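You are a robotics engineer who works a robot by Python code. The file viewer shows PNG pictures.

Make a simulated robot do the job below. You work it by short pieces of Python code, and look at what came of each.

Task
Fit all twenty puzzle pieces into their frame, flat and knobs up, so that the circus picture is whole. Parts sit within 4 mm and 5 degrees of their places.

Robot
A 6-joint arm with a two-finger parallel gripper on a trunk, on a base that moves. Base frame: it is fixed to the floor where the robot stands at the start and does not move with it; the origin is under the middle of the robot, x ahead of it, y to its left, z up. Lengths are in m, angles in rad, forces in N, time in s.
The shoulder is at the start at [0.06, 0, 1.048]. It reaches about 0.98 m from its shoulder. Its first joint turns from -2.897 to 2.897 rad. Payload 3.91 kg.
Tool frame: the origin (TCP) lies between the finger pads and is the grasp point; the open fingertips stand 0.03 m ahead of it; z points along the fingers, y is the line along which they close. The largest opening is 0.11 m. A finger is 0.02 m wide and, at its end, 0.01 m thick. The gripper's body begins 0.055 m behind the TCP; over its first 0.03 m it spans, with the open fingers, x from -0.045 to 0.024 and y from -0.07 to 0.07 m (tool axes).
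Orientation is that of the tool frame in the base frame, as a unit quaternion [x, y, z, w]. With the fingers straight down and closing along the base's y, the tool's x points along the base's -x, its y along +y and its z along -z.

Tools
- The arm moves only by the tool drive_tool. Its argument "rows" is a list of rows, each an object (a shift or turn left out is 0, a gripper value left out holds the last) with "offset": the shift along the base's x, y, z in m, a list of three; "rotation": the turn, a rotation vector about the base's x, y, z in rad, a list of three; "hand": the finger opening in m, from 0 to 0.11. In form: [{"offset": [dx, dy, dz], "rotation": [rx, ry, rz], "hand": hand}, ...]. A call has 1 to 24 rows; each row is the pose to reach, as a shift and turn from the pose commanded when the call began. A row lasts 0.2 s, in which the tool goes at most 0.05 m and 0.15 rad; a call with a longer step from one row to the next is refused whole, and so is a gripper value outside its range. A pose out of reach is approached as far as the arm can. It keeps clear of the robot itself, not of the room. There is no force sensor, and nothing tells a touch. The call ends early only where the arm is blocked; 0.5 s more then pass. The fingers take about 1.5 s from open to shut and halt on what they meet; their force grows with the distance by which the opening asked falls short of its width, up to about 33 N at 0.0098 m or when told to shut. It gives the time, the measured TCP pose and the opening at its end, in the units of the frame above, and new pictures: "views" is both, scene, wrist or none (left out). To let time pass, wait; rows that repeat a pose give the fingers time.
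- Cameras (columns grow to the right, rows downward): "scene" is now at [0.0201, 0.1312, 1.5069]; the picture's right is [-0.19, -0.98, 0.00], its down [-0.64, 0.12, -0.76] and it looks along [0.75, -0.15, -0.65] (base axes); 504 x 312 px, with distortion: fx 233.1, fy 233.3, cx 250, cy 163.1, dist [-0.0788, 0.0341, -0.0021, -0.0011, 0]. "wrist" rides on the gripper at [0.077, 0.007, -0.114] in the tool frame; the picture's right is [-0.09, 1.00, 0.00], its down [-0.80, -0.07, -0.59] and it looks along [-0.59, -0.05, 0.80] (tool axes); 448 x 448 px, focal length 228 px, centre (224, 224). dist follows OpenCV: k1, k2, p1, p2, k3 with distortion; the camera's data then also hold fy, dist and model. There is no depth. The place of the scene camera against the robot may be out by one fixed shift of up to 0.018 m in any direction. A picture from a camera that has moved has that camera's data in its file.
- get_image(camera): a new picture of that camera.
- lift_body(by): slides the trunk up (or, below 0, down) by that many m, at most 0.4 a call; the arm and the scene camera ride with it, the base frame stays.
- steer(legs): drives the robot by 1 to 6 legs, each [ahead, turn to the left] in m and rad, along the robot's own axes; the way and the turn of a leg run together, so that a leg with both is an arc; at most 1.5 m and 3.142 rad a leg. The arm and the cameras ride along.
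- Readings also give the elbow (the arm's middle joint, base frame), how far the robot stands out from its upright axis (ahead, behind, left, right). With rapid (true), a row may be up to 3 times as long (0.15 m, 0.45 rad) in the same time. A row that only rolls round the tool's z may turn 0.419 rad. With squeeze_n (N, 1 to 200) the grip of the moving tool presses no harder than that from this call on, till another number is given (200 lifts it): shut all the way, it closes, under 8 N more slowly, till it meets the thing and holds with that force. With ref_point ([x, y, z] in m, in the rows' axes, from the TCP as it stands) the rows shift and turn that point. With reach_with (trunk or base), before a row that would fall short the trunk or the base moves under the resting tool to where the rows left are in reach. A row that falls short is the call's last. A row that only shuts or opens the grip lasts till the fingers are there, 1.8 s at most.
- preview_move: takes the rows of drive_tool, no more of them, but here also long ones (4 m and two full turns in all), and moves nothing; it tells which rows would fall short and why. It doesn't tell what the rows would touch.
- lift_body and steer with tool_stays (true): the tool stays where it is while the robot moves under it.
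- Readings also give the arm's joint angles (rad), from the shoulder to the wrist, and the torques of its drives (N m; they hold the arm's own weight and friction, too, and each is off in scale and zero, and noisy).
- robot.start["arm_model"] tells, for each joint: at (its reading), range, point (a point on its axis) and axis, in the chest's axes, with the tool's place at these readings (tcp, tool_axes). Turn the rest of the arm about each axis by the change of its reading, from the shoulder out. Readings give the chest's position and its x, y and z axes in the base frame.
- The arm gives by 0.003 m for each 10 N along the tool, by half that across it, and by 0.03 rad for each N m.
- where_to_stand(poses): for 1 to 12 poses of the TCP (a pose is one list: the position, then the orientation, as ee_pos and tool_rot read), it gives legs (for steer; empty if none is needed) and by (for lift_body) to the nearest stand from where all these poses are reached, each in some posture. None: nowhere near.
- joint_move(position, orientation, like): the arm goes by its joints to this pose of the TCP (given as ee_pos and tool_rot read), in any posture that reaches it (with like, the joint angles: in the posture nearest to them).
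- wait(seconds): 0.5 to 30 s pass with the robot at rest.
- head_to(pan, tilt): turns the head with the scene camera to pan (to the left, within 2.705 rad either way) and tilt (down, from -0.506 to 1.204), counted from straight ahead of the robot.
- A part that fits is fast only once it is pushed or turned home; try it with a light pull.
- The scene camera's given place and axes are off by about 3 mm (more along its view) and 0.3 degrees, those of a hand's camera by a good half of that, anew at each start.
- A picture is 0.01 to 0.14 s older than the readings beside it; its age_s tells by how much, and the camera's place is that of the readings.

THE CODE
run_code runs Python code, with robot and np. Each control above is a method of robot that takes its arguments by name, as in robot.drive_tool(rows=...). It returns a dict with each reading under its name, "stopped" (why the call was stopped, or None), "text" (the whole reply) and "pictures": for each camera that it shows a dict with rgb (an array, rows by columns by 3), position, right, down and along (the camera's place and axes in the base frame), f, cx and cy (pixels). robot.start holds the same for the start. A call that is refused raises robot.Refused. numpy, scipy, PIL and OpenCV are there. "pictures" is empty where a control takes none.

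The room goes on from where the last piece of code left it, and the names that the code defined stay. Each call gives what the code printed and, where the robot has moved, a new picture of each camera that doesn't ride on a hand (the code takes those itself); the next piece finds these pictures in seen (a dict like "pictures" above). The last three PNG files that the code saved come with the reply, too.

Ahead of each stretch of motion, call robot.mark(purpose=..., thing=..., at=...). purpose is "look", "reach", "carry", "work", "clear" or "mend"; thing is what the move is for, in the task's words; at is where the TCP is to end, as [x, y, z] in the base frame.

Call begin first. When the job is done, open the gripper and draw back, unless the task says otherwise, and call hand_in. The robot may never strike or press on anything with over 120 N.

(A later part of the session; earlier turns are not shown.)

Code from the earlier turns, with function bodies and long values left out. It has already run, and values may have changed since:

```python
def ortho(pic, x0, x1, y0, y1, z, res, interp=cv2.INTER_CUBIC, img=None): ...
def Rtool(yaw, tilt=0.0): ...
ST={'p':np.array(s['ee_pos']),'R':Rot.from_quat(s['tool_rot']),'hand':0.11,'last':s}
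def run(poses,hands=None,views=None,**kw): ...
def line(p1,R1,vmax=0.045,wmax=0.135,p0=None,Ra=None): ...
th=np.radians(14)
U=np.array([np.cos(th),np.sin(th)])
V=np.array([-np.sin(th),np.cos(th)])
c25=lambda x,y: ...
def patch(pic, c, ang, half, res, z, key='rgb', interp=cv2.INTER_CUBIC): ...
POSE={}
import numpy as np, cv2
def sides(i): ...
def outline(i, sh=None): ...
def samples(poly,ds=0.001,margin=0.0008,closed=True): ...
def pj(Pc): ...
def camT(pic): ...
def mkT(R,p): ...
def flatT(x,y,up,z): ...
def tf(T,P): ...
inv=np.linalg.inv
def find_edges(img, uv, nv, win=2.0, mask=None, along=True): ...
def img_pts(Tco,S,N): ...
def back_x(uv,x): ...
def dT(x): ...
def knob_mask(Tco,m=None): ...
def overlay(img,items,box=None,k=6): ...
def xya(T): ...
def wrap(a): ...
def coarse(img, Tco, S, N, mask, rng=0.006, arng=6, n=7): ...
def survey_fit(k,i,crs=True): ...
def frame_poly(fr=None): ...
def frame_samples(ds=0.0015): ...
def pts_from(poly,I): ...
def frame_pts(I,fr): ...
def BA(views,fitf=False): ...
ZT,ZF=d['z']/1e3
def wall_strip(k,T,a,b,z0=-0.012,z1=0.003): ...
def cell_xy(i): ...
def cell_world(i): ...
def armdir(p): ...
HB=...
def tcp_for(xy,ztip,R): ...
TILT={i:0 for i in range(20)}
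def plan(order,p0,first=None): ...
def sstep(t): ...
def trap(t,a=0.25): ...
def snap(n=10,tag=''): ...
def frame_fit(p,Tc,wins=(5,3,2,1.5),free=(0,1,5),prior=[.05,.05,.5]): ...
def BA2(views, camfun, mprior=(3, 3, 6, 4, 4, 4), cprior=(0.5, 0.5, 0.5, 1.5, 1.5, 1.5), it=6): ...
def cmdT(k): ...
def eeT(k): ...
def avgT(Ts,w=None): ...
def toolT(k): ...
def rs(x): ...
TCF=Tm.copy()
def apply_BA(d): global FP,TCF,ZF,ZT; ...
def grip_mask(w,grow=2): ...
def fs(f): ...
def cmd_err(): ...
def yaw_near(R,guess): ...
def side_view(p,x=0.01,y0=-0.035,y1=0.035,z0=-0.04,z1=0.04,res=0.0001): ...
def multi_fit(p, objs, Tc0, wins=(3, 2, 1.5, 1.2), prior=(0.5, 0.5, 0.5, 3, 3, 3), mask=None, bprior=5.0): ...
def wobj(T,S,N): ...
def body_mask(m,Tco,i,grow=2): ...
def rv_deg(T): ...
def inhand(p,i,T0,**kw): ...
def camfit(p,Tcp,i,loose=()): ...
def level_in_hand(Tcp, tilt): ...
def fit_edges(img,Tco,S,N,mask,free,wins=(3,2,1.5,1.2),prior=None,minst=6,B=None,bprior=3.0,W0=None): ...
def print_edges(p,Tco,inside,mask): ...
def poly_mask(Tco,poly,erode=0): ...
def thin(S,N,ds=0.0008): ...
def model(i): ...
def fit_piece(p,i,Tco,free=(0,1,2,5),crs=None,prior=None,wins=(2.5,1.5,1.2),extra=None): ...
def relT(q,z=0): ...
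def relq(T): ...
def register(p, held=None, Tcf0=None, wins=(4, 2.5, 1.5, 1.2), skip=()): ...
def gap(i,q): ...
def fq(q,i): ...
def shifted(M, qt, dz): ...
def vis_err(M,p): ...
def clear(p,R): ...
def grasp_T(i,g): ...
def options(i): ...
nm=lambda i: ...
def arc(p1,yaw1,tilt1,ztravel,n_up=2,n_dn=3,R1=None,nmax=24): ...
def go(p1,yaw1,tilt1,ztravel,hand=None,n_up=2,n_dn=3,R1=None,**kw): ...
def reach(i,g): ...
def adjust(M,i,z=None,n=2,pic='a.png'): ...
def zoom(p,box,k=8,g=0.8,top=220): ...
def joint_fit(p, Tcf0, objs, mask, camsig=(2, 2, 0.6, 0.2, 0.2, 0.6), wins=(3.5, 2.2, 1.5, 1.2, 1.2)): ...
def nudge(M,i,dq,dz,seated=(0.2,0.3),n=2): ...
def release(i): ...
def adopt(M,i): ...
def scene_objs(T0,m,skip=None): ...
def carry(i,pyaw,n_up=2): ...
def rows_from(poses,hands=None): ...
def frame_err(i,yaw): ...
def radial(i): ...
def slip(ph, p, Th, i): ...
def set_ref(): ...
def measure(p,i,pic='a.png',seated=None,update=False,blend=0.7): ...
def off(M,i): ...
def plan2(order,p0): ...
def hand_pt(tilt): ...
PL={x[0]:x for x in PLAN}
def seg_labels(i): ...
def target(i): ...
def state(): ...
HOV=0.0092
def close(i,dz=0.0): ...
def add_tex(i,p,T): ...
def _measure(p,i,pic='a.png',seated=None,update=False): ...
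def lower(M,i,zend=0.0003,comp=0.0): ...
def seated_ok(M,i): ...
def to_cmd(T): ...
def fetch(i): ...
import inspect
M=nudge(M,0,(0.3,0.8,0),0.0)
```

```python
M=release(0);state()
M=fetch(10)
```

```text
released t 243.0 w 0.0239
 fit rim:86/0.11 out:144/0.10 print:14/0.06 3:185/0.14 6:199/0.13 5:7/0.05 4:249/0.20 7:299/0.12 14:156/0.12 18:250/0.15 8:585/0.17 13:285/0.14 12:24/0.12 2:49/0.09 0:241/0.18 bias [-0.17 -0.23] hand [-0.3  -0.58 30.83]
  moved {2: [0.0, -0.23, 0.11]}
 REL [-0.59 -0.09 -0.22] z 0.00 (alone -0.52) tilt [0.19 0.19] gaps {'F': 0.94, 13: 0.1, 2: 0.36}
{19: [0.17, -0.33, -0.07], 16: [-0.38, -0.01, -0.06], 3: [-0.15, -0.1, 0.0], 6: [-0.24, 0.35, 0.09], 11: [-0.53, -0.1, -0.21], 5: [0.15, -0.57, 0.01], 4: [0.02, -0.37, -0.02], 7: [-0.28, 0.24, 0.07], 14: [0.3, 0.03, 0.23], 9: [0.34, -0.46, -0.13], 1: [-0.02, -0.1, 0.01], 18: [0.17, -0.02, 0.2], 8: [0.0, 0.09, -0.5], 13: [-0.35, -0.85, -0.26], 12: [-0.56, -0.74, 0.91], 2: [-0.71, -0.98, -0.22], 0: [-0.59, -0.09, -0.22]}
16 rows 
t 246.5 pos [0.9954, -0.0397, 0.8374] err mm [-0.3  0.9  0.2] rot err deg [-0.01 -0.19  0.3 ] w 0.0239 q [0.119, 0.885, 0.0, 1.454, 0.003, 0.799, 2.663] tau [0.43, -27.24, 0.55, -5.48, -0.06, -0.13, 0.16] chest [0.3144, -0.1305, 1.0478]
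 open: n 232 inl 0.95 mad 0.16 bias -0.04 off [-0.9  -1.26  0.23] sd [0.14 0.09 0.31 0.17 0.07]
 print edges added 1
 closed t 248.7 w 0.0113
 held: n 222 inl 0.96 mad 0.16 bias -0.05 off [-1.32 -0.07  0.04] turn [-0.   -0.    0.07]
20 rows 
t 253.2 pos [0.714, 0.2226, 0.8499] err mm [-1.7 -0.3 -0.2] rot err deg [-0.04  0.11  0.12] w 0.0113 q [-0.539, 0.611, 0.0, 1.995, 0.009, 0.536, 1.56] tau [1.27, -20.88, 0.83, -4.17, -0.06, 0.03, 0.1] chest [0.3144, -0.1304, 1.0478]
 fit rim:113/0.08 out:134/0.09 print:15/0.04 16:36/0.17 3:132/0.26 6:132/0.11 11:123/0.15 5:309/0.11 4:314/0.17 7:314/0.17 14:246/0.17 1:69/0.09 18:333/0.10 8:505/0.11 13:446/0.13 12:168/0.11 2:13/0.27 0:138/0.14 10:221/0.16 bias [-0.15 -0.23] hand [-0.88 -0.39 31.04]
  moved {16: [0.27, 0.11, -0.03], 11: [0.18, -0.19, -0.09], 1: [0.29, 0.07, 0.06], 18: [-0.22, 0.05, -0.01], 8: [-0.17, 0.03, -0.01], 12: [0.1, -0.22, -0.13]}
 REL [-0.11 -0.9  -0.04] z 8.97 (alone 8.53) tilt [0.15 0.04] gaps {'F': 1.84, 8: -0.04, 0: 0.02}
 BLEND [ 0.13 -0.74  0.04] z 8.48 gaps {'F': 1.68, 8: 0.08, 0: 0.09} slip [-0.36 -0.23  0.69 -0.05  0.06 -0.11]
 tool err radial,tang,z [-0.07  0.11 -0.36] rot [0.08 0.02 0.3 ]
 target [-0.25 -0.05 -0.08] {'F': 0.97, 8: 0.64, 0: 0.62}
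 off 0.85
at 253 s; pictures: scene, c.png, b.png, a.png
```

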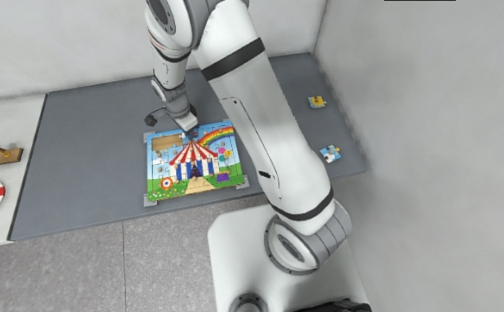

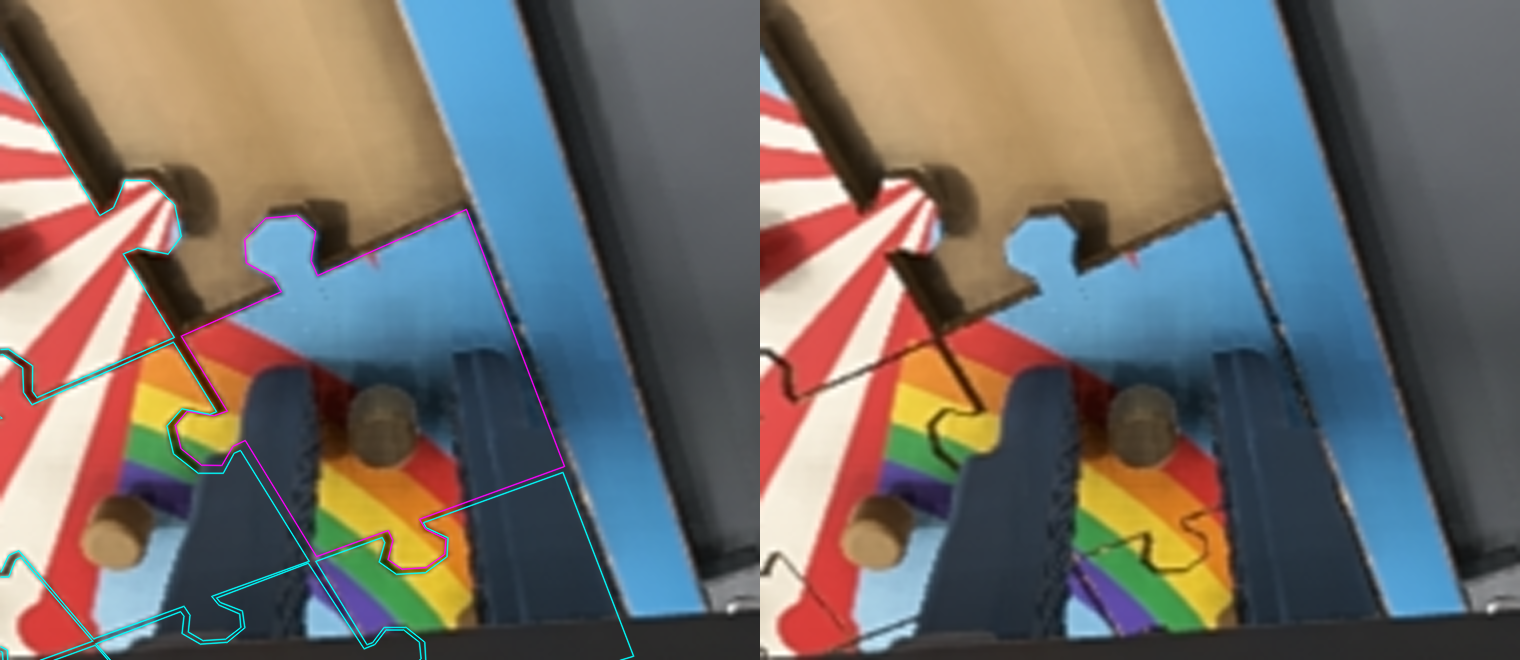

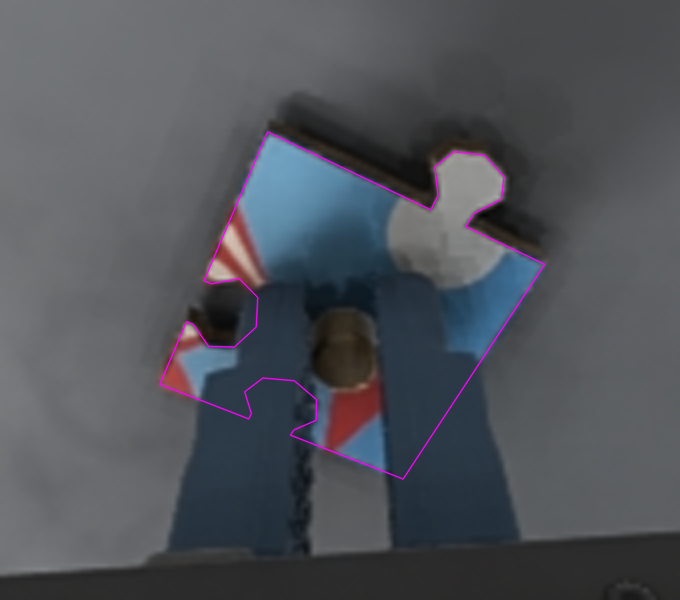

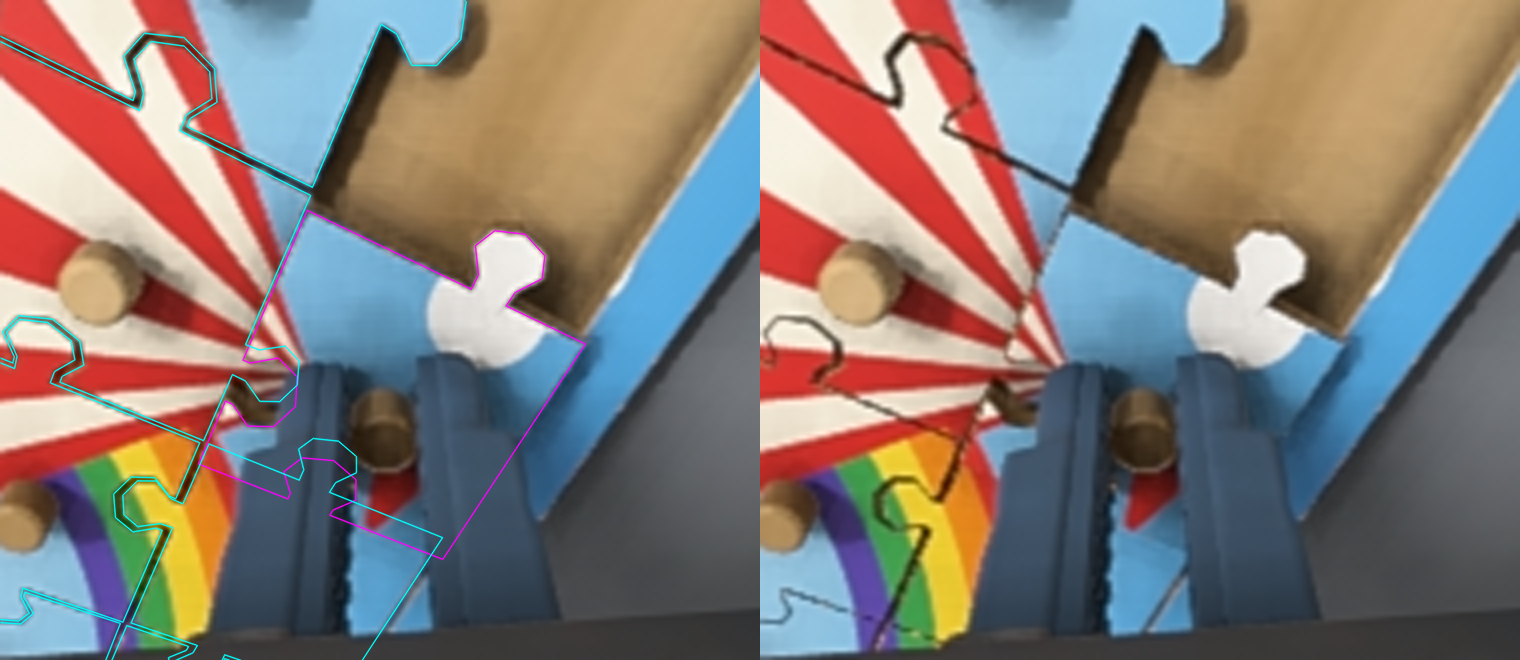

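```python
M=lower(M,10)
print('seated',seated_ok(M,10))
if seated_ok(M,10):
    M=release(10);state()
    M=fetch(17)
```

```text
aim [-0.25 -0.05 -0.08]
t 254.5 pos [0.7163, 0.2232, 0.8427] err mm [-0.  -0.3  0.8] rot err deg [-0.04  0.11  0.24] w 0.0113 q [-0.539, 0.628, 0.0, 1.993, 0.009, 0.522, 1.56] tau [1.53, -20.73, 0.49, -4.42, 0.0, -0.02, 0.1] chest [0.3144, -0.1305, 1.0478]
 fit rim:108/0.07 out:129/0.09 print:15/0.06 16:26/0.17 3:96/0.32 6:90/0.14 11:92/0.15 5:304/0.11 4:317/0.17 7:309/0.16 14:242/0.18 1:63/0.10 18:331/0.10 8:510/0.10 13:452/0.14 12:126/0.12 0:134/0.13 10:220/0.12 bias [-0.13 -0.22] hand [-1.05 -0.45 31.31]
  moved {8: [0.02, -0.14, 0.16]}
 REL [-0.16 -0.24  0.22] z 1.25 (alone 1.06) tilt [-0.47  0.57] gaps {'F': 1.09, 8: 0.47, 0: 0.4}
 BLEND [-0.04 -0.1   0.09] z 0.96 gaps {'F': 1.01, 8: 0.67, 0: 0.33} slip [-0.18 -0.2   0.42 -0.55 -0.51  0.17]
 tool err radial,tang,z [-0.17  0.02  0.38] rot [0.02 0.04 0.38]
seated True
 released t 255.5 w 0.0244
 fit rim:112/0.08 out:121/0.10 print:15/0.09 16:25/0.16 3:97/0.35 6:85/0.13 11:94/0.12 5:306/0.13 4:315/0.18 7:309/0.14 14:242/0.18 1:63/0.12 18:331/0.11 8:506/0.09 13:451/0.13 12:121/0.11 0:79/0.15 10:226/0.12 bias [-0.15 -0.22] hand [-1.01 -0.4  31.87]
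  moved {8: [0.01, -0.12, 0.18]}
 REL [-0.31 -0.05  0.25] z 0.01 (alone -0.12) tilt [-0.02  0.02] gaps {'F': 0.89, 8: 0.69, 0: 0.54}
{19: [0.17, -0.33, -0.07], 16: [-0.11, 0.09, -0.09], 3: [-0.19, 0.05, 0.05], 6: [-0.25, 0.29, -0.11], 11: [-0.26, -0.43, -0.23], 5: [0.15, -0.7, -0.12], 4: [0.05, -0.27, 0.02], 7: [-0.39, 0.3, 0.11], 14: [0.15, 0.13, 0.34], 9: [0.34, -0.46, -0.13], 1: [0.29, 0.02, 0.13], 18: [-0.07, 0.06, 0.14], 8: [-0.16, 0.0, -0.33], 13: [-0.41, -0.76, -0.25], 12: [-0.42, -0.97, 0.64], 2: [-0.71, -0.98, -0.22], 0: [-0.66, -0.22, -0.35], 10: [-0.31, -0.05, 0.25]}
22 rows 
t 260.2 pos [0.6707, -0.2606, 0.8386] err mm [-2.  -0.5  1.4] rot err deg [-0.15 -0.11  0.34] w 0.0244 q [0.688, 0.445, 0.0, 2.454, -0.002, 0.239, 2.36] tau [0.67, -15.86, 0.47, -1.51, -0.09, -0.07, 0.14] chest [0.3142, -0.1306, 1.0478]
 open: n 203 inl 0.99 mad 0.15 bias -0.07 off [-0.17 -1.2   0.17] sd [0.05 0.15 0.3  0.21 0.06]
 print edges added 14
 closed t 262.2 w 0.0115
 held: n 231 inl 1.00 mad 0.12 bias -0.07 off [-0.4  -0.05  0.21] turn [-0.    0.    0.03]
24 rows rapid
t 267.7 pos [0.7037, 0.2739, 0.8515] err mm [ 0.4 -1.1  1.2] rot err deg [ 0.13 -0.07  0.06] w 0.0115 q [-0.628, 0.654, 0.0, 1.897, 0.007, 0.586, 0.773] tau [1.0, -22.43, 0.49, -4.5, -0.05, 0.12, 0.01] chest [0.3144, -0.1305, 1.0478]
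 fit rim:226/0.20 out:229/0.12 print:71/0.11 4:141/0.28 7:180/0.15 14:202/0.18 9:83/0.08 1:301/0.14 18:330/0.10 8:584/0.12 13:437/0.13 12:135/0.10 2:365/0.09 0:388/0.15 10:250/0.12 17:231/0.16 bias [-0.03 -0.2 ] hand [-0.39 -0.33 32.  ]
  moved {2: [0.16, 0.05, -0.14], 0: [0.19, 0.12, 0.07], 10: [0.19, -0.03, -0.03]}
 REL [ 0.48 -0.04 -0.16] z 7.94 (alone 7.84) tilt [ 0.13 -0.3 ] gaps {'F': 0.92, 18: 0.47, 10: 0.19}
 BLEND [ 0.48 -0.08 -0.18] z 8.09 gaps {'F': 0.95, 18: 0.47, 10: 0.17} slip [-0.    0.06 -0.21  0.26 -0.11  0.03]
 tool err radial,tang,z [-0.49 -0.33 -0.65] rot [0.23 0.03 0.02]
 target [-0.02 -0.01 -0.01] {'F': 0.96, 18: 0.8, 10: 0.82}
 off 0.6
at 268 s; pictures: scene, c.png, b.png, a.png
```

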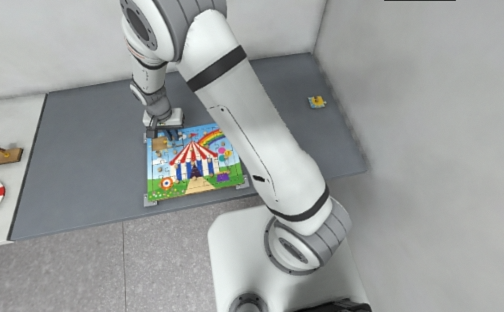

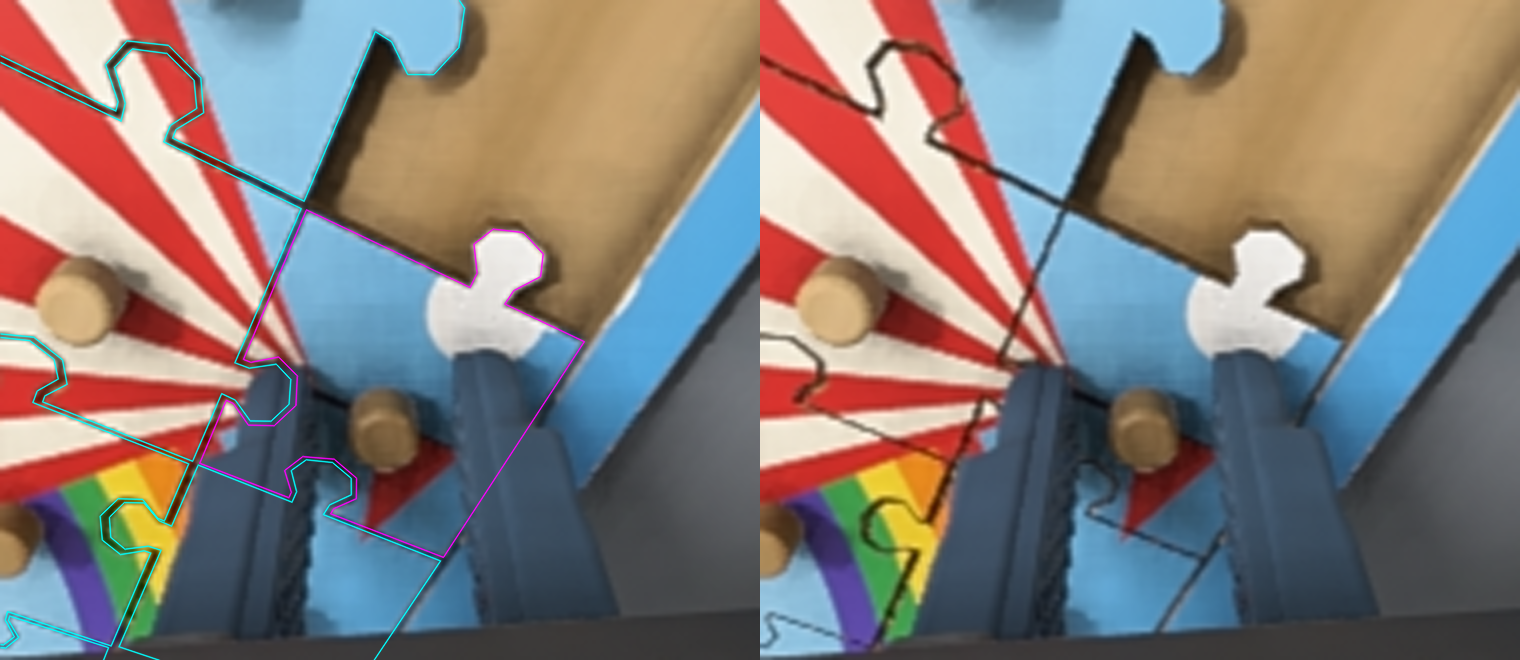

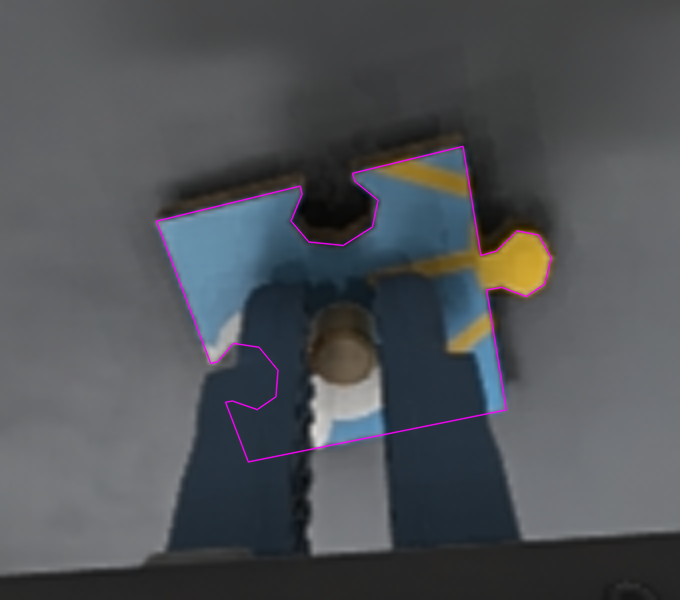

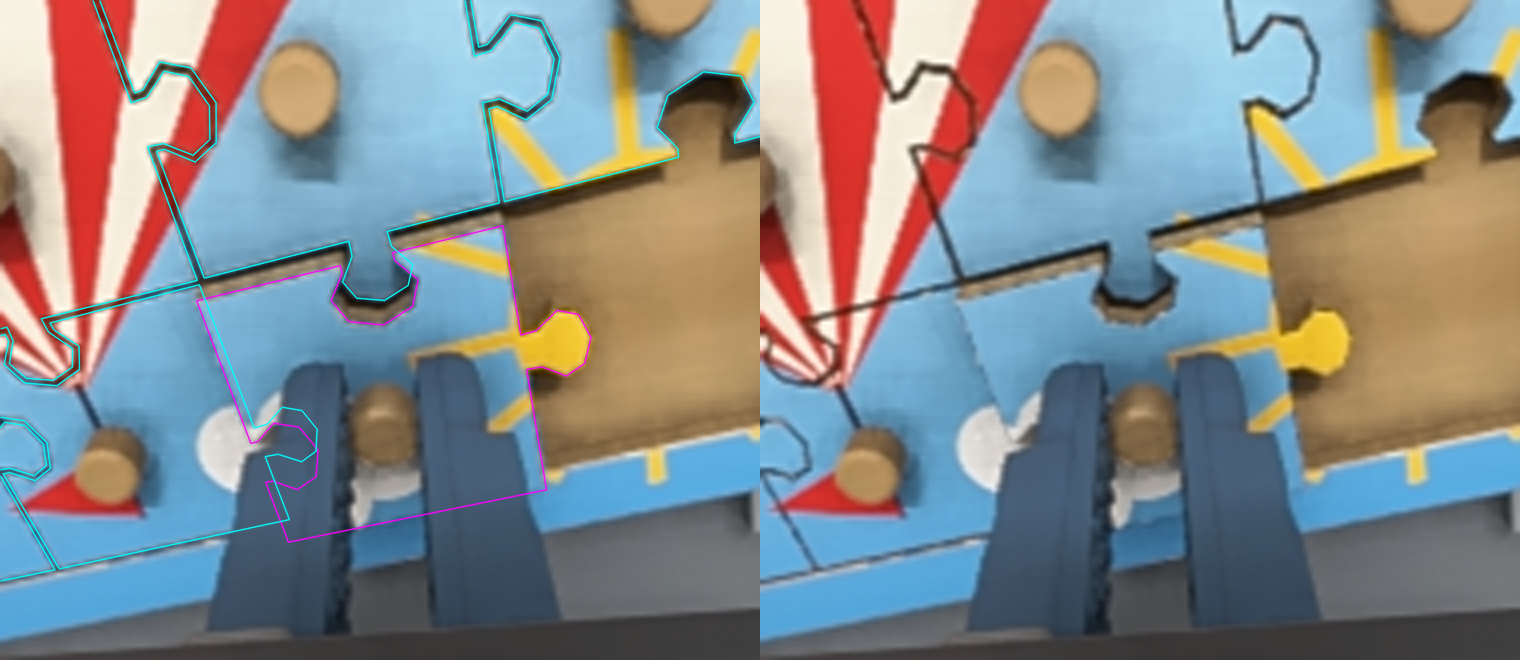

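```python
M=lower(M,17)
print('seated',seated_ok(M,17))
if seated_ok(M,17):
    M=release(17);state()
print(PL[15] if isinstance(PL,dict) else PL, ST)
```

```text
aim [-0.02 -0.01 -0.01]
t 269.1 pos [0.7024, 0.2748, 0.8434] err mm [-0.9 -0.7  0.9] rot err deg [ 0.13 -0.07  0.22] w 0.0115 q [-0.628, 0.67, 0.0, 1.895, 0.007, 0.572, 0.766] tau [0.42, -21.56, 0.57, -3.92, -0.04, -0.02, 0.18] chest [0.3145, -0.1304, 1.0478]
 fit rim:222/0.22 out:205/0.10 print:55/0.07 4:114/0.21 7:165/0.13 14:198/0.17 9:82/0.10 1:301/0.13 18:292/0.12 8:590/0.12 13:411/0.12 12:104/0.11 2:326/0.08 0:387/0.15 10:253/0.12 17:232/0.15 bias [-0.03 -0.2 ] hand [-0.26 -0.37 32.  ]
  moved {}
 REL [0.22 0.09 0.3 ] z 1.06 (alone 0.86) tilt [ 0.54 -0.56] gaps {'F': 0.72, 18: 0.45, 10: 0.58}
 BLEND [0.22 0.15 0.31] z 1.20 gaps {'F': 0.67, 18: 0.42, 10: 0.53} slip [ 0.01 -0.08 -0.21  0.48  0.3  -0.01]
 tool err radial,tang,z [-0.5  -0.63  0.25] rot [ 0.24 -0.    0.34]
seated True
 released t 269.9 w 0.0245
 fit rim:208/0.23 out:198/0.11 print:56/0.09 4:112/0.21 7:166/0.12 14:198/0.20 9:82/0.10 1:299/0.13 18:294/0.11 8:585/0.12 13:411/0.13 12:104/0.15 2:327/0.09 0:388/0.16 10:235/0.11 17:222/0.12 bias [-0.04 -0.2 ] hand [-0.1  -0.45 32.6 ]
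  moved {}
 REL [ 0.07 -0.11  0.26] z 0.01 (alone 0.11) tilt [ 0.01 -0.06] gaps {'F': 0.94, 18: 0.73, 10: 0.84}
{19: [0.17, -0.33, -0.07], 16: [-0.11, 0.09, -0.09], 3: [-0.19, 0.05, 0.05], 6: [-0.25, 0.29, -0.11], 11: [-0.26, -0.43, -0.23], 5: [0.15, -0.7, -0.12], 4: [-0.11, -0.23, -0.07], 7: [-0.49, 0.34, 0.02], 14: [0.04, 0.12, 0.3], 9: [0.45, -0.34, -0.03], 1: [0.23, -0.09, 0.07], 18: [-0.08, -0.01, 0.04], 8: [-0.1, -0.03, -0.38], 13: [-0.35, -0.78, -0.28], 12: [-0.47, -1.07, 0.59], 2: [-0.49, -0.93, -0.45], 0: [-0.41, -0.08, -0.26], 10: [-0.08, -0.07, 0.2], 17: [0.07, -0.11, 0.26]}
(15, -115, np.float64(158.1014531301844), np.float64(0.018756963253900194)) {'p': array([0.70329068, 0.27550984, 0.8425109 ]), 'R': Rotation.from_matrix(array([[-0.99593533, -0.09006028, -0.00140446],
                            [-0.09006274,  0.99593448,  0.00179404],
                            [ 0.00123718,  0.00191324, -0.9999974 ]])), 'hand': 0.11, 'last': {'stopped': None, 'text': "time: 269.9\nee_pos: [0.7024, 0.2748, 0.8432]\ntool_rot: [-0.047, 0.999, 0.002, 0.0]\nwidth: 0.0245\njoint angles: [-0.63, 0.67, 0.0, 1.895, 0.007, 0.572, 0.766]\njoint torques: [0.59, -21.83, 0.24, -4.1, 0.0, 0.0, 0.11]\nelbow: [0.553, 0.0966, 1.3355]\njoints allow a turn about the tool's z of: [2.094, -3.665]\ntrunk travel left (down, up): [-0.473, 0.137]\nrobot x, y, heading: [0.3149, -0.1294, 0.24]\nstands out: [0.534, 0.26, 0.36, 0.263]\nchest position: [0.3144, -0.1305, 1.0478]\nchest axes: [[0.9717, 0.2361, -0.0001], [-0.2361, 0.9717, -0.0001], [0.0001, 0.0001, 1.0]]\nhead pan, tilt: [-0.199, 1.098]", 'time': 269.9, 'ee_pos': [0.7024, 0.2748, 0.8432], 'tool_rot': [-0.047, 0.999, 0.002, 0.0], 'width': 0.0245, 'joint angles': [-0.63, 0.67, 0.0, 1.895, 0.007, 0.572, 0.766], 'joint torques': [0.59, -21.83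, 0.24, -4.1, 0.0, 0.0, 0.11], 'elbow': [0.553, 0.0966, 1.3355], "joints allow a turn about the tool's z of": [2.094, -3.665], 'trunk travel left (down, up)': [-0.473, 0.137], 'robot x, y, heading': [0.3149, -0.1294, 0.24], 'stands out': [0.534, 0.26, 0.36, 0.263], 'chest position': [0.3144, -0.1305, 1.0478], 'chest axes': [[0.9717, 0.2361, -0.0001], [-0.2361, 0.9717, -0.0001], [0.0001, 0.0001, 1.0]], 'head pan, tilt': [-0.199, 1.098], 'pictures': {}}, 'yaw': np.float64(-9.011348983176333), 'tilt': 0}
at 270 s; pictures: scene, a.png, c.png
```

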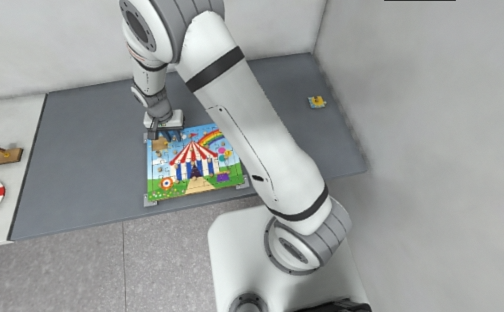

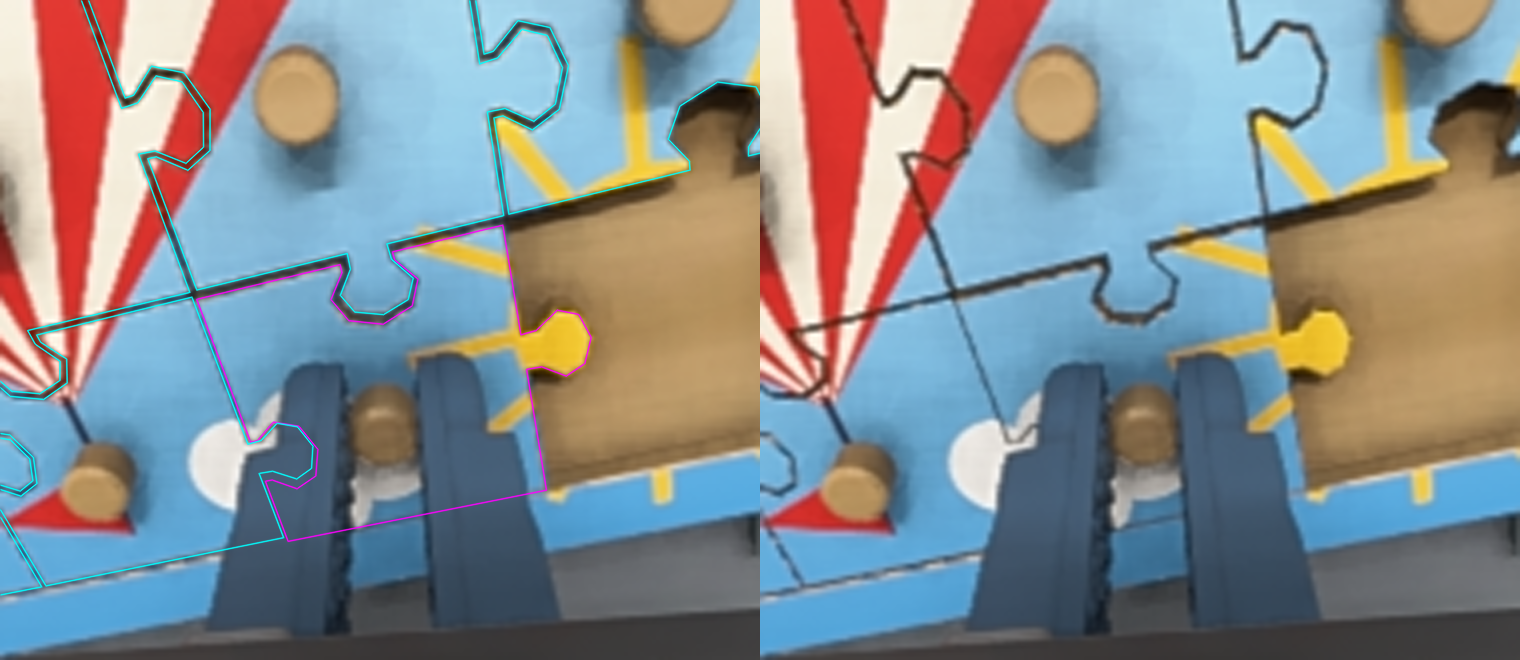

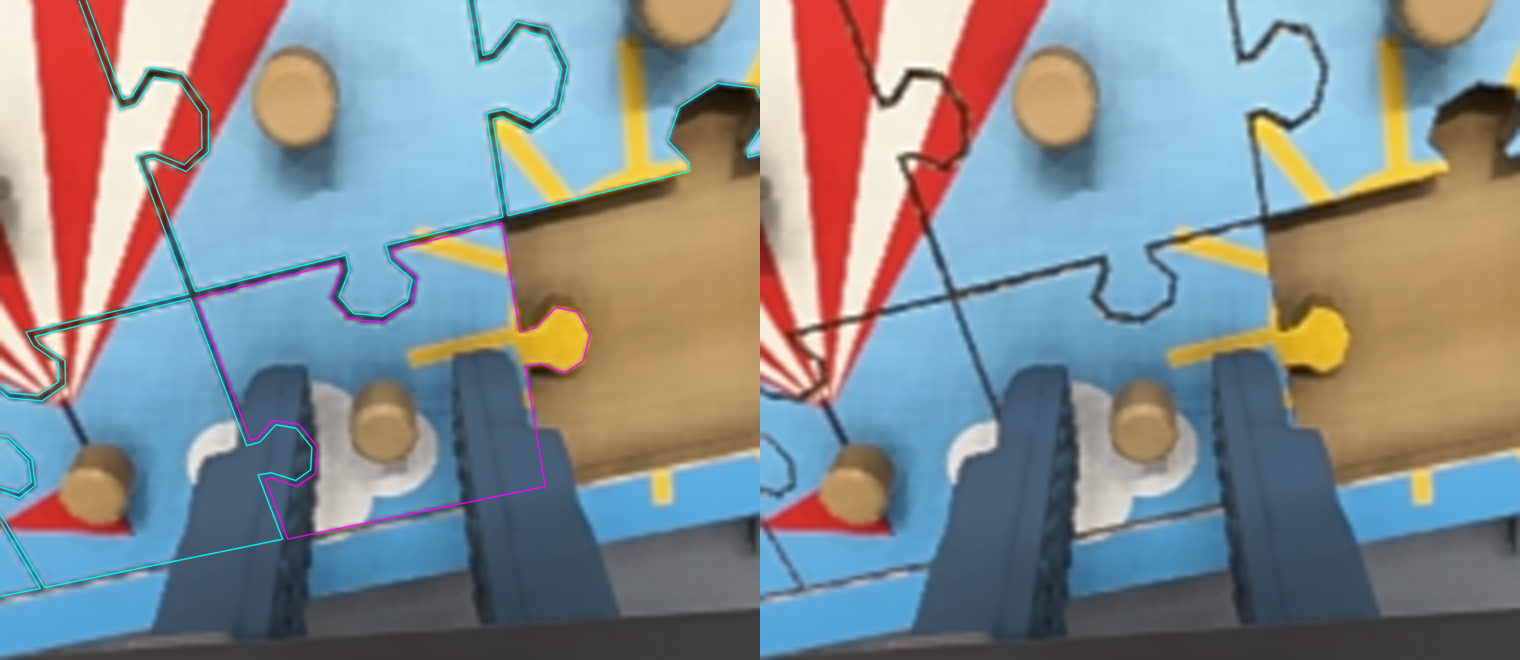

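```python
print([(g,round(float(p),1),round(float(c),3)) for g,p,c in options(15)])
print(POSE[15],TILT[15],np.degrees(armdir(POSE[15])),np.degrees(armdir(cell_world(15))))
```

```text
[(-115, 158.1, 0.019), (-110, 163.1, 0.022), (-105, 168.1, 0.027), (-100, 173.1, 0.028), (-95, 178.1, 0.028), (-90, 183.1, 0.028), (-85, 188.1, 0.028), (-80, 193.1, 0.028), (-75, 198.1, 0.027)]
[ 0.8993845  -0.23394872  1.76287285] 8 -26.58689608819644 40.38270598361225
at 270 s; pictures: none, as the robot has not moved
```

```python
import copy
ST0=dict(ST)
for g,pl in ((-115,158.1),(-110,163.1),(-105,168.1)):
    ST.update(ST0)
    p1,R1=to_cmd(grasp_T(15,g))
    o,rapid=arc(p1,g,8,ZT+0.042,2,3,R1)
    print(g,'reach',len(o),rapid,(np.array([clear(*x)[0] for x in o])*1000).round(0))
    print(robot.preview_move(rows=rows_from(o))['text'][:200])
    ST.update(p=p1,R=R1,yaw=g,tilt=8)
    R2=Rtool(th+np.radians(pl),np.radians(8));c=cell_world(15);p2=np.r_[c[:2],ZF+HOV]-R2.apply(hand_pt(8))
    try:
        o2,rapid=arc(p2,pl,8,ZT+0.042,2,3,R2)
        print(g,'carry',len(o2),rapid,(np.array([clear(*x)[0] for x in o2])*1000).round(0))
        Rs=[R1]+[x[1] for x in o2];print(' max dr',max((Rs[j+1]*Rs[j].inv()).magnitude() for j in range(len(o2))))
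    except AssertionError as e: print('carry fail',e)
ST.update(ST0)
print(HB.round(3))
```

```text
-115 reach 21 False [287. 287. 283. 269. 250. 229. 209. 194. 183. 177. 175. 178. 176. 136.
  96.  55.  28.  19.  19.  19.  19.]
every row is in reach
-115 carry 24 True [ 19.  19.  28.  56.  91. 121. 148. 174. 181. 193. 187. 179. 178. 186.
 202. 209. 217. 211. 213. 220. 224. 224. 224. 224.]
 max dr 0.2891284466950147
-110 reach 20 False [287. 287. 282. 268. 247. 225. 205. 190. 180. 175. 175. 180. 145. 102.
  61.  32.  23.  23.  23.  23.]
every row is in reach
-110 carry 24 True [ 23.  23.  32.  56.  90. 118. 146. 176. 185. 193. 183. 176. 177. 186.
 200. 206. 211. 204. 209. 218. 222. 222. 222. 222.]
 max dr 0.2891284466950148
-105 reach 20 False [287. 287. 282. 268. 247. 225. 205. 190. 180. 174. 174. 179. 145. 102.
  61.  36.  27.  27.  27.  27.]
every row is in reach
-105 carry 24 True [ 27.  27.  35.  57.  90. 114. 144. 179. 189. 191. 179. 173. 176. 187.
 197. 203. 202. 198. 206. 217. 222. 222. 222. 222.]
 max dr 0.28912844669501453
[[-0.045 -0.06  -0.055]
 [-0.045 -0.06  -0.11 ]
 [-0.045  0.06  -0.055]
 [-0.045  0.06  -0.11 ]
 [ 0.024 -0.06  -0.055]
 [ 0.024 -0.06  -0.11 ]
 [ 0.024  0.06  -0.055]
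 [ 0.024  0.06  -0.11 ]
 [ 0.112 -0.03  -0.09 ]
 [ 0.112 -0.03  -0.15 ]
 [ 0.112  0.035 -0.09 ]
 [ 0.112  0.035 -0.15 ]]
at 270 s; pictures: scene
```

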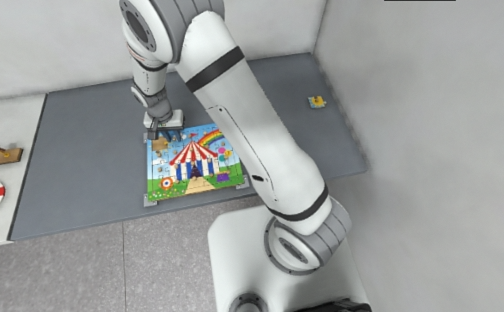

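```python
PL[15]=(15,-105,168.1,0.027)
M=fetch(15)
```

```text
20 rows 
t 274.2 pos [0.8996, -0.2331, 0.8382] err mm [-0.5 -0.2  0.1] rot err deg [0.01 0.13 0.5 ] w 0.0245 q [0.403, 0.721, 0.0, 1.812, -0.246, 0.602, 1.623] tau [1.29, -23.24, 0.75, -3.98, -0.24, -0.05, 0.18] chest [0.3145, -0.1305, 1.0478]
 open: n 228 inl 0.94 mad 0.15 bias 0.04 off [-0.66 -1.02  0.05] sd [0.07 0.2  0.32 0.19 0.08]
 print edges added 6
 closed t 275.6 w 0.011
 held: n 257 inl 0.96 mad 0.17 bias -0.02 off [-0.42 -0.01 -0.3 ] turn [-0.    0.    0.03]
24 rows rapid
t 280.8 pos [0.6902, 0.3266, 0.8505] err mm [ 0.2 -0.7 -0.3] rot err deg [0.27 0.11 0.28] w 0.011 q [-0.668, 0.744, 0.0, 1.716, 0.159, 0.777, -2.395] tau [1.38, -23.93, 0.21, -4.78, 0.03, 0.05, 0.12] chest [0.3144, -0.1305, 1.0478]
 fit rim:113/0.12 out:180/0.14 print:12/0.19 6:165/0.14 11:56/0.24 4:211/0.19 7:132/0.12 14:81/0.13 1:42/0.06 18:296/0.08 8:563/0.11 13:270/0.17 0:130/0.11 10:354/0.12 17:303/0.09 15:253/0.17 bias [-0.16 -0.28] hand [ 3.46 -0.33 32.91]
  moved {}
 REL [ 0.45 -1.    0.05] z 7.56 (alone 7.46) tilt [0.26 0.03] gaps {'F': 1.58, 1: 0.12, 17: 0.28}
 BLEND [ 0.48 -0.88  0.03] z 8.03 gaps {'F': 1.62, 1: 0.22, 17: 0.36} slip [-0.05 -0.16 -0.67 -0.01  0.08  0.03]
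 tool err radial,tang,z [-0.58 -1.21 -0.44] rot [0.17 0.08 0.26]
 target [ 0.11 -0.16 -0.03] {'F': 1.1, 1: 0.88, 17: 0.77}
 off 0.85
at 281 s; pictures: scene, b.png, a.png
```

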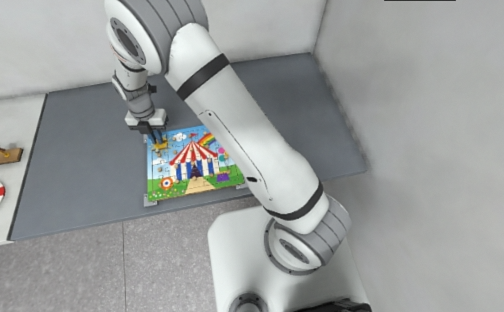

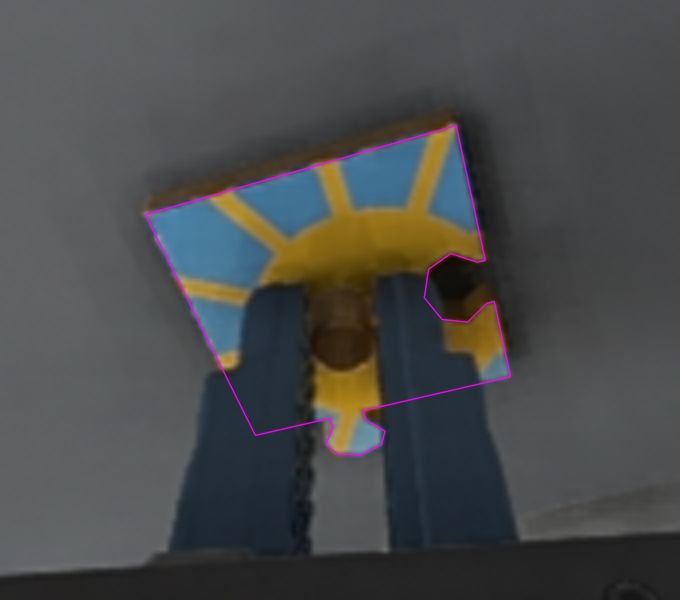

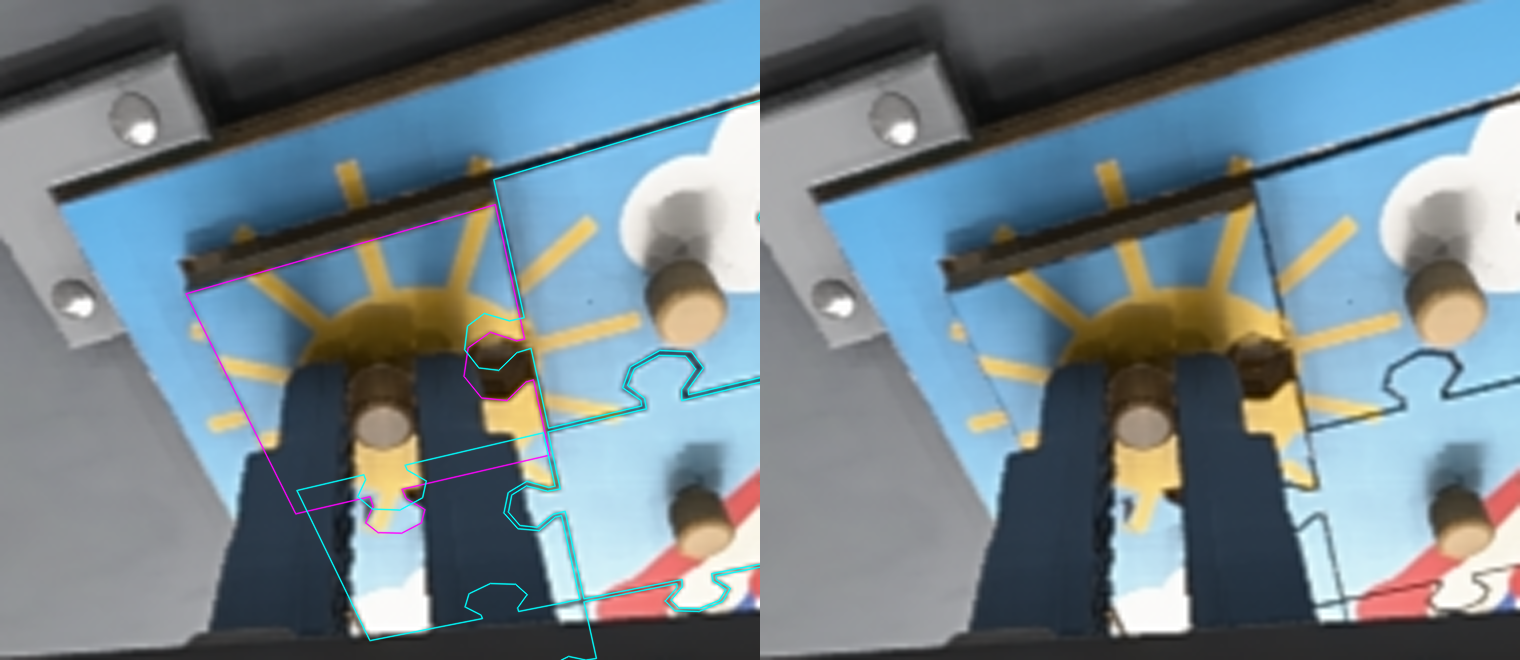

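```python
M=lower(M,15)
print('seated',seated_ok(M,15))
```

```text
aim [ 0.11 -0.16 -0.03]
t 282.0 pos [0.6904, 0.3276, 0.8442] err mm [-0.2 -0.2  1.2] rot err deg [0.27 0.11 0.23] w 0.011 q [-0.67, 0.757, 0.0, 1.712, 0.161, 0.766, -2.395] tau [0.56, -24.37, 0.05, -4.88, 0.03, 0.06, 0.06] chest [0.3144, -0.1305, 1.0478]
 fit rim:68/0.06 out:172/0.14 print:15/0.16 6:128/0.11 11:27/0.21 4:186/0.15 7:114/0.12 14:25/0.09 1:54/0.09 18:273/0.08 8:566/0.11 13:246/0.16 0:89/0.11 10:340/0.13 17:310/0.08 15:258/0.13 bias [-0.11 -0.28] hand [ 3.64 -0.22 32.64]
  moved {17: [-0.08, 0.1, -0.32]}
 REL [-0.33 -0.03  0.09] z 1.02 (alone 0.75) tilt [-0.15  0.11] gaps {'F': 0.78, 1: 0.51, 17: 0.37}
 BLEND [-0.4  -0.04 -0.  ] z 1.32 gaps {'F': 0.75, 1: 0.4, 17: 0.37} slip [ 0.1   0.02 -0.43 -0.03 -0.34  0.13]
 tool err radial,tang,z [-0.15 -0.85  0.51] rot [0.17 0.14 0.27]
seated True
at 282 s; pictures: scene, a.png
```

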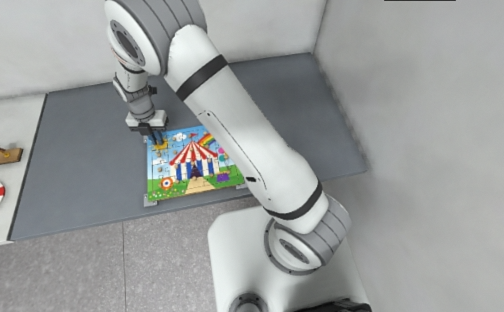

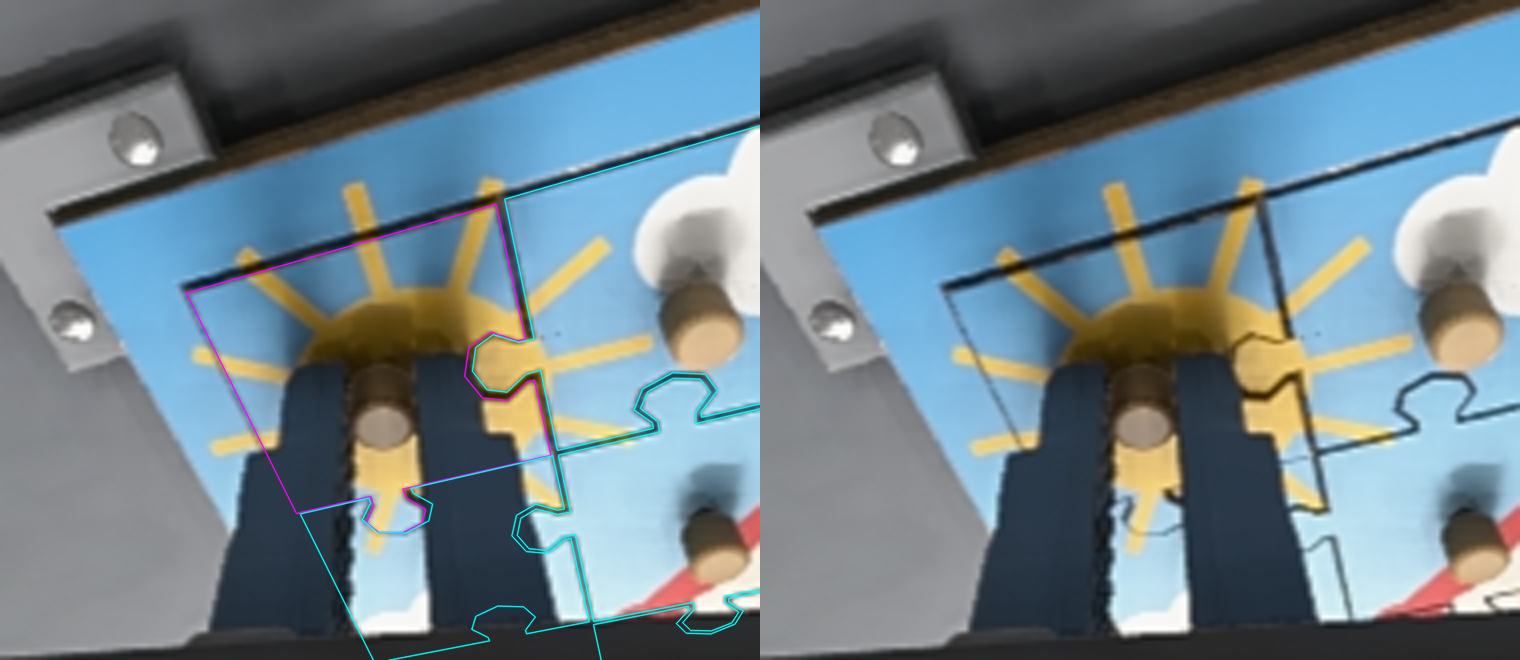

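```python
M=release(15);state()
cs=np.array([cell_world(i)[:2] for i in (15,2,11,19)]);cen=cs.mean(0)
cor=np.array([np.r_[cen+su*0.126*U+sv*0.153*V,ZF] for su,sv in ((1,1),(1,-1),(-1,-1),(-1,1))])
print(cen,cen@U,cen@V,ST['yaw'],ST['tilt'])
for z in (0.97,1.0,1.04):
  for du,dv in ((0.02,0.02),(0.04,0.03)):
    R=Rtool(th+np.radians(172),0);p=np.r_[cen+du*U+dv*V,z]
    Tc=inv(mkT(R,p)@TCF)
    print(z,du,dv,pj(tf(Tc,cor)).round(0).tolist(),clear(p,R))
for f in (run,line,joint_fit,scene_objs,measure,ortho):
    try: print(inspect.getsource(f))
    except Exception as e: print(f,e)
```

```text
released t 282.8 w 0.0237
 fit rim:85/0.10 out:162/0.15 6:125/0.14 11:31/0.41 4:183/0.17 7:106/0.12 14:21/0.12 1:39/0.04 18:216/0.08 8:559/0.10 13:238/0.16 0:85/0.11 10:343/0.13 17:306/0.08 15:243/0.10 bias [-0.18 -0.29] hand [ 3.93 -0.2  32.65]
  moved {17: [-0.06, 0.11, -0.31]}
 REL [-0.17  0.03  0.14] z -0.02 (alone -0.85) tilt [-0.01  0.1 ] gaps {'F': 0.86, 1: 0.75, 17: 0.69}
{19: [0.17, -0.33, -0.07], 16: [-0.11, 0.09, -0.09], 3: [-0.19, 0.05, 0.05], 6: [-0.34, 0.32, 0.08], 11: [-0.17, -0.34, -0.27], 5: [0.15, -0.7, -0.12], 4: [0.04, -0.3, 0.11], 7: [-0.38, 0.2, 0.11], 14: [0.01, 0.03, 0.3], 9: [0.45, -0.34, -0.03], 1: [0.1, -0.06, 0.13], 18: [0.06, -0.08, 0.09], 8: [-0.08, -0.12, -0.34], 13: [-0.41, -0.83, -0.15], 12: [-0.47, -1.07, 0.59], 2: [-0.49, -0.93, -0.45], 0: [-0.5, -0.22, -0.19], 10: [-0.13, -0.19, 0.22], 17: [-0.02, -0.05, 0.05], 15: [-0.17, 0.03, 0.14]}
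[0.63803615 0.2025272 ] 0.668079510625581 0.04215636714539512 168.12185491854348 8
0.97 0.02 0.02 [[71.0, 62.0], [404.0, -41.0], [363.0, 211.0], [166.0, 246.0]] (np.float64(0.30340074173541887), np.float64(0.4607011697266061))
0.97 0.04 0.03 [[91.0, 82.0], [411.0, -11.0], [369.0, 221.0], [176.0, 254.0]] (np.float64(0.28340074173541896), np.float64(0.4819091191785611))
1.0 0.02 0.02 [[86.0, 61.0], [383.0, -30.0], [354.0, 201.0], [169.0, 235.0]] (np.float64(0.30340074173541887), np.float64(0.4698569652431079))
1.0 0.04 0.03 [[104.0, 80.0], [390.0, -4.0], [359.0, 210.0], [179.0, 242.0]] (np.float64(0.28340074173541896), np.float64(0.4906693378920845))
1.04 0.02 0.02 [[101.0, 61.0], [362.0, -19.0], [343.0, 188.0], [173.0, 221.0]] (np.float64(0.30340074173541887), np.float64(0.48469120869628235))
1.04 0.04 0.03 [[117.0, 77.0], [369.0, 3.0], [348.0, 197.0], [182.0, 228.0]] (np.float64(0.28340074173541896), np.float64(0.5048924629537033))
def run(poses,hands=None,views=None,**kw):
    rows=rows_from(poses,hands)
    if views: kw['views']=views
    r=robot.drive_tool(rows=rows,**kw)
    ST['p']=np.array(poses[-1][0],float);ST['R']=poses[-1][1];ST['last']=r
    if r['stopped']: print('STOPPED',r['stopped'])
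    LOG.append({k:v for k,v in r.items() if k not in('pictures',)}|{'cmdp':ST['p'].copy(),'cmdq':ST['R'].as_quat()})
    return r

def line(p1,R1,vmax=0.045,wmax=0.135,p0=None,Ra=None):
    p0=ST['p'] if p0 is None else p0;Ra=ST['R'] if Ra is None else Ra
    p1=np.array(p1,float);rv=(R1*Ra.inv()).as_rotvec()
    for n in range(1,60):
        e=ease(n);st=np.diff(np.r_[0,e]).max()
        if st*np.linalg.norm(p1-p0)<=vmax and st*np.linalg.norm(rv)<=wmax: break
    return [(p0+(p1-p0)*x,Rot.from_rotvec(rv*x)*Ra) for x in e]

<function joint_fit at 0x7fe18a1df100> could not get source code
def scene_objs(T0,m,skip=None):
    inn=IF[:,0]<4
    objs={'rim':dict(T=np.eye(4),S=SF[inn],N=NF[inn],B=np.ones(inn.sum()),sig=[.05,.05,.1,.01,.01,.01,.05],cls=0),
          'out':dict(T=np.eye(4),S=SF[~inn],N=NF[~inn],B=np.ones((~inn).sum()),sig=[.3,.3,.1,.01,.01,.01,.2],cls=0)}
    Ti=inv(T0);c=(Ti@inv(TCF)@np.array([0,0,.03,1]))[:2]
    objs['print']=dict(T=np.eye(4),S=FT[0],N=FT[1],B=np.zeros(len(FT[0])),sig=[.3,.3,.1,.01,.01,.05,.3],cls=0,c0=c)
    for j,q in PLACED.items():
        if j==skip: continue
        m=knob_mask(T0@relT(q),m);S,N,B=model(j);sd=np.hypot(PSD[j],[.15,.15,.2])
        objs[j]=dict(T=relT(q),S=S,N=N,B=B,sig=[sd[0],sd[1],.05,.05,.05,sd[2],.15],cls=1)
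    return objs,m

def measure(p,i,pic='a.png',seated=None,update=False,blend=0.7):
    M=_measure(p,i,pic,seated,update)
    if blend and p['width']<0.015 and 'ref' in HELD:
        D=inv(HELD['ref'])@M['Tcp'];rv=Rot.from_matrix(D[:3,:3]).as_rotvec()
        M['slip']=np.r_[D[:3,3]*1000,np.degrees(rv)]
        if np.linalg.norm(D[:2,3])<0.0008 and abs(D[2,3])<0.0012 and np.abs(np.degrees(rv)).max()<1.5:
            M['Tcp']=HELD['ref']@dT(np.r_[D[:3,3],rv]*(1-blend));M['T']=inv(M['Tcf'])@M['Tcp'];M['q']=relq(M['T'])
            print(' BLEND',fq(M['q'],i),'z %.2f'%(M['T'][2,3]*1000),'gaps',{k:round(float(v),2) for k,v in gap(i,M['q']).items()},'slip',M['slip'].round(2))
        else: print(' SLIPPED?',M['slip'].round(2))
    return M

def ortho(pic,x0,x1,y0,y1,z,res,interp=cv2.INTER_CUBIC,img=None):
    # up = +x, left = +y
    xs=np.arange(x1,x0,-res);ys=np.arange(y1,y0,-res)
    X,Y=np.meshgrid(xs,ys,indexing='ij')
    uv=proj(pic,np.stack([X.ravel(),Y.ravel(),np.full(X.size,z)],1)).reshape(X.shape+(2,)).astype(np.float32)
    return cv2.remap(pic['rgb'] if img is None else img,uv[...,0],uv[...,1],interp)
at 283 s; pictures: scene, c.png
```

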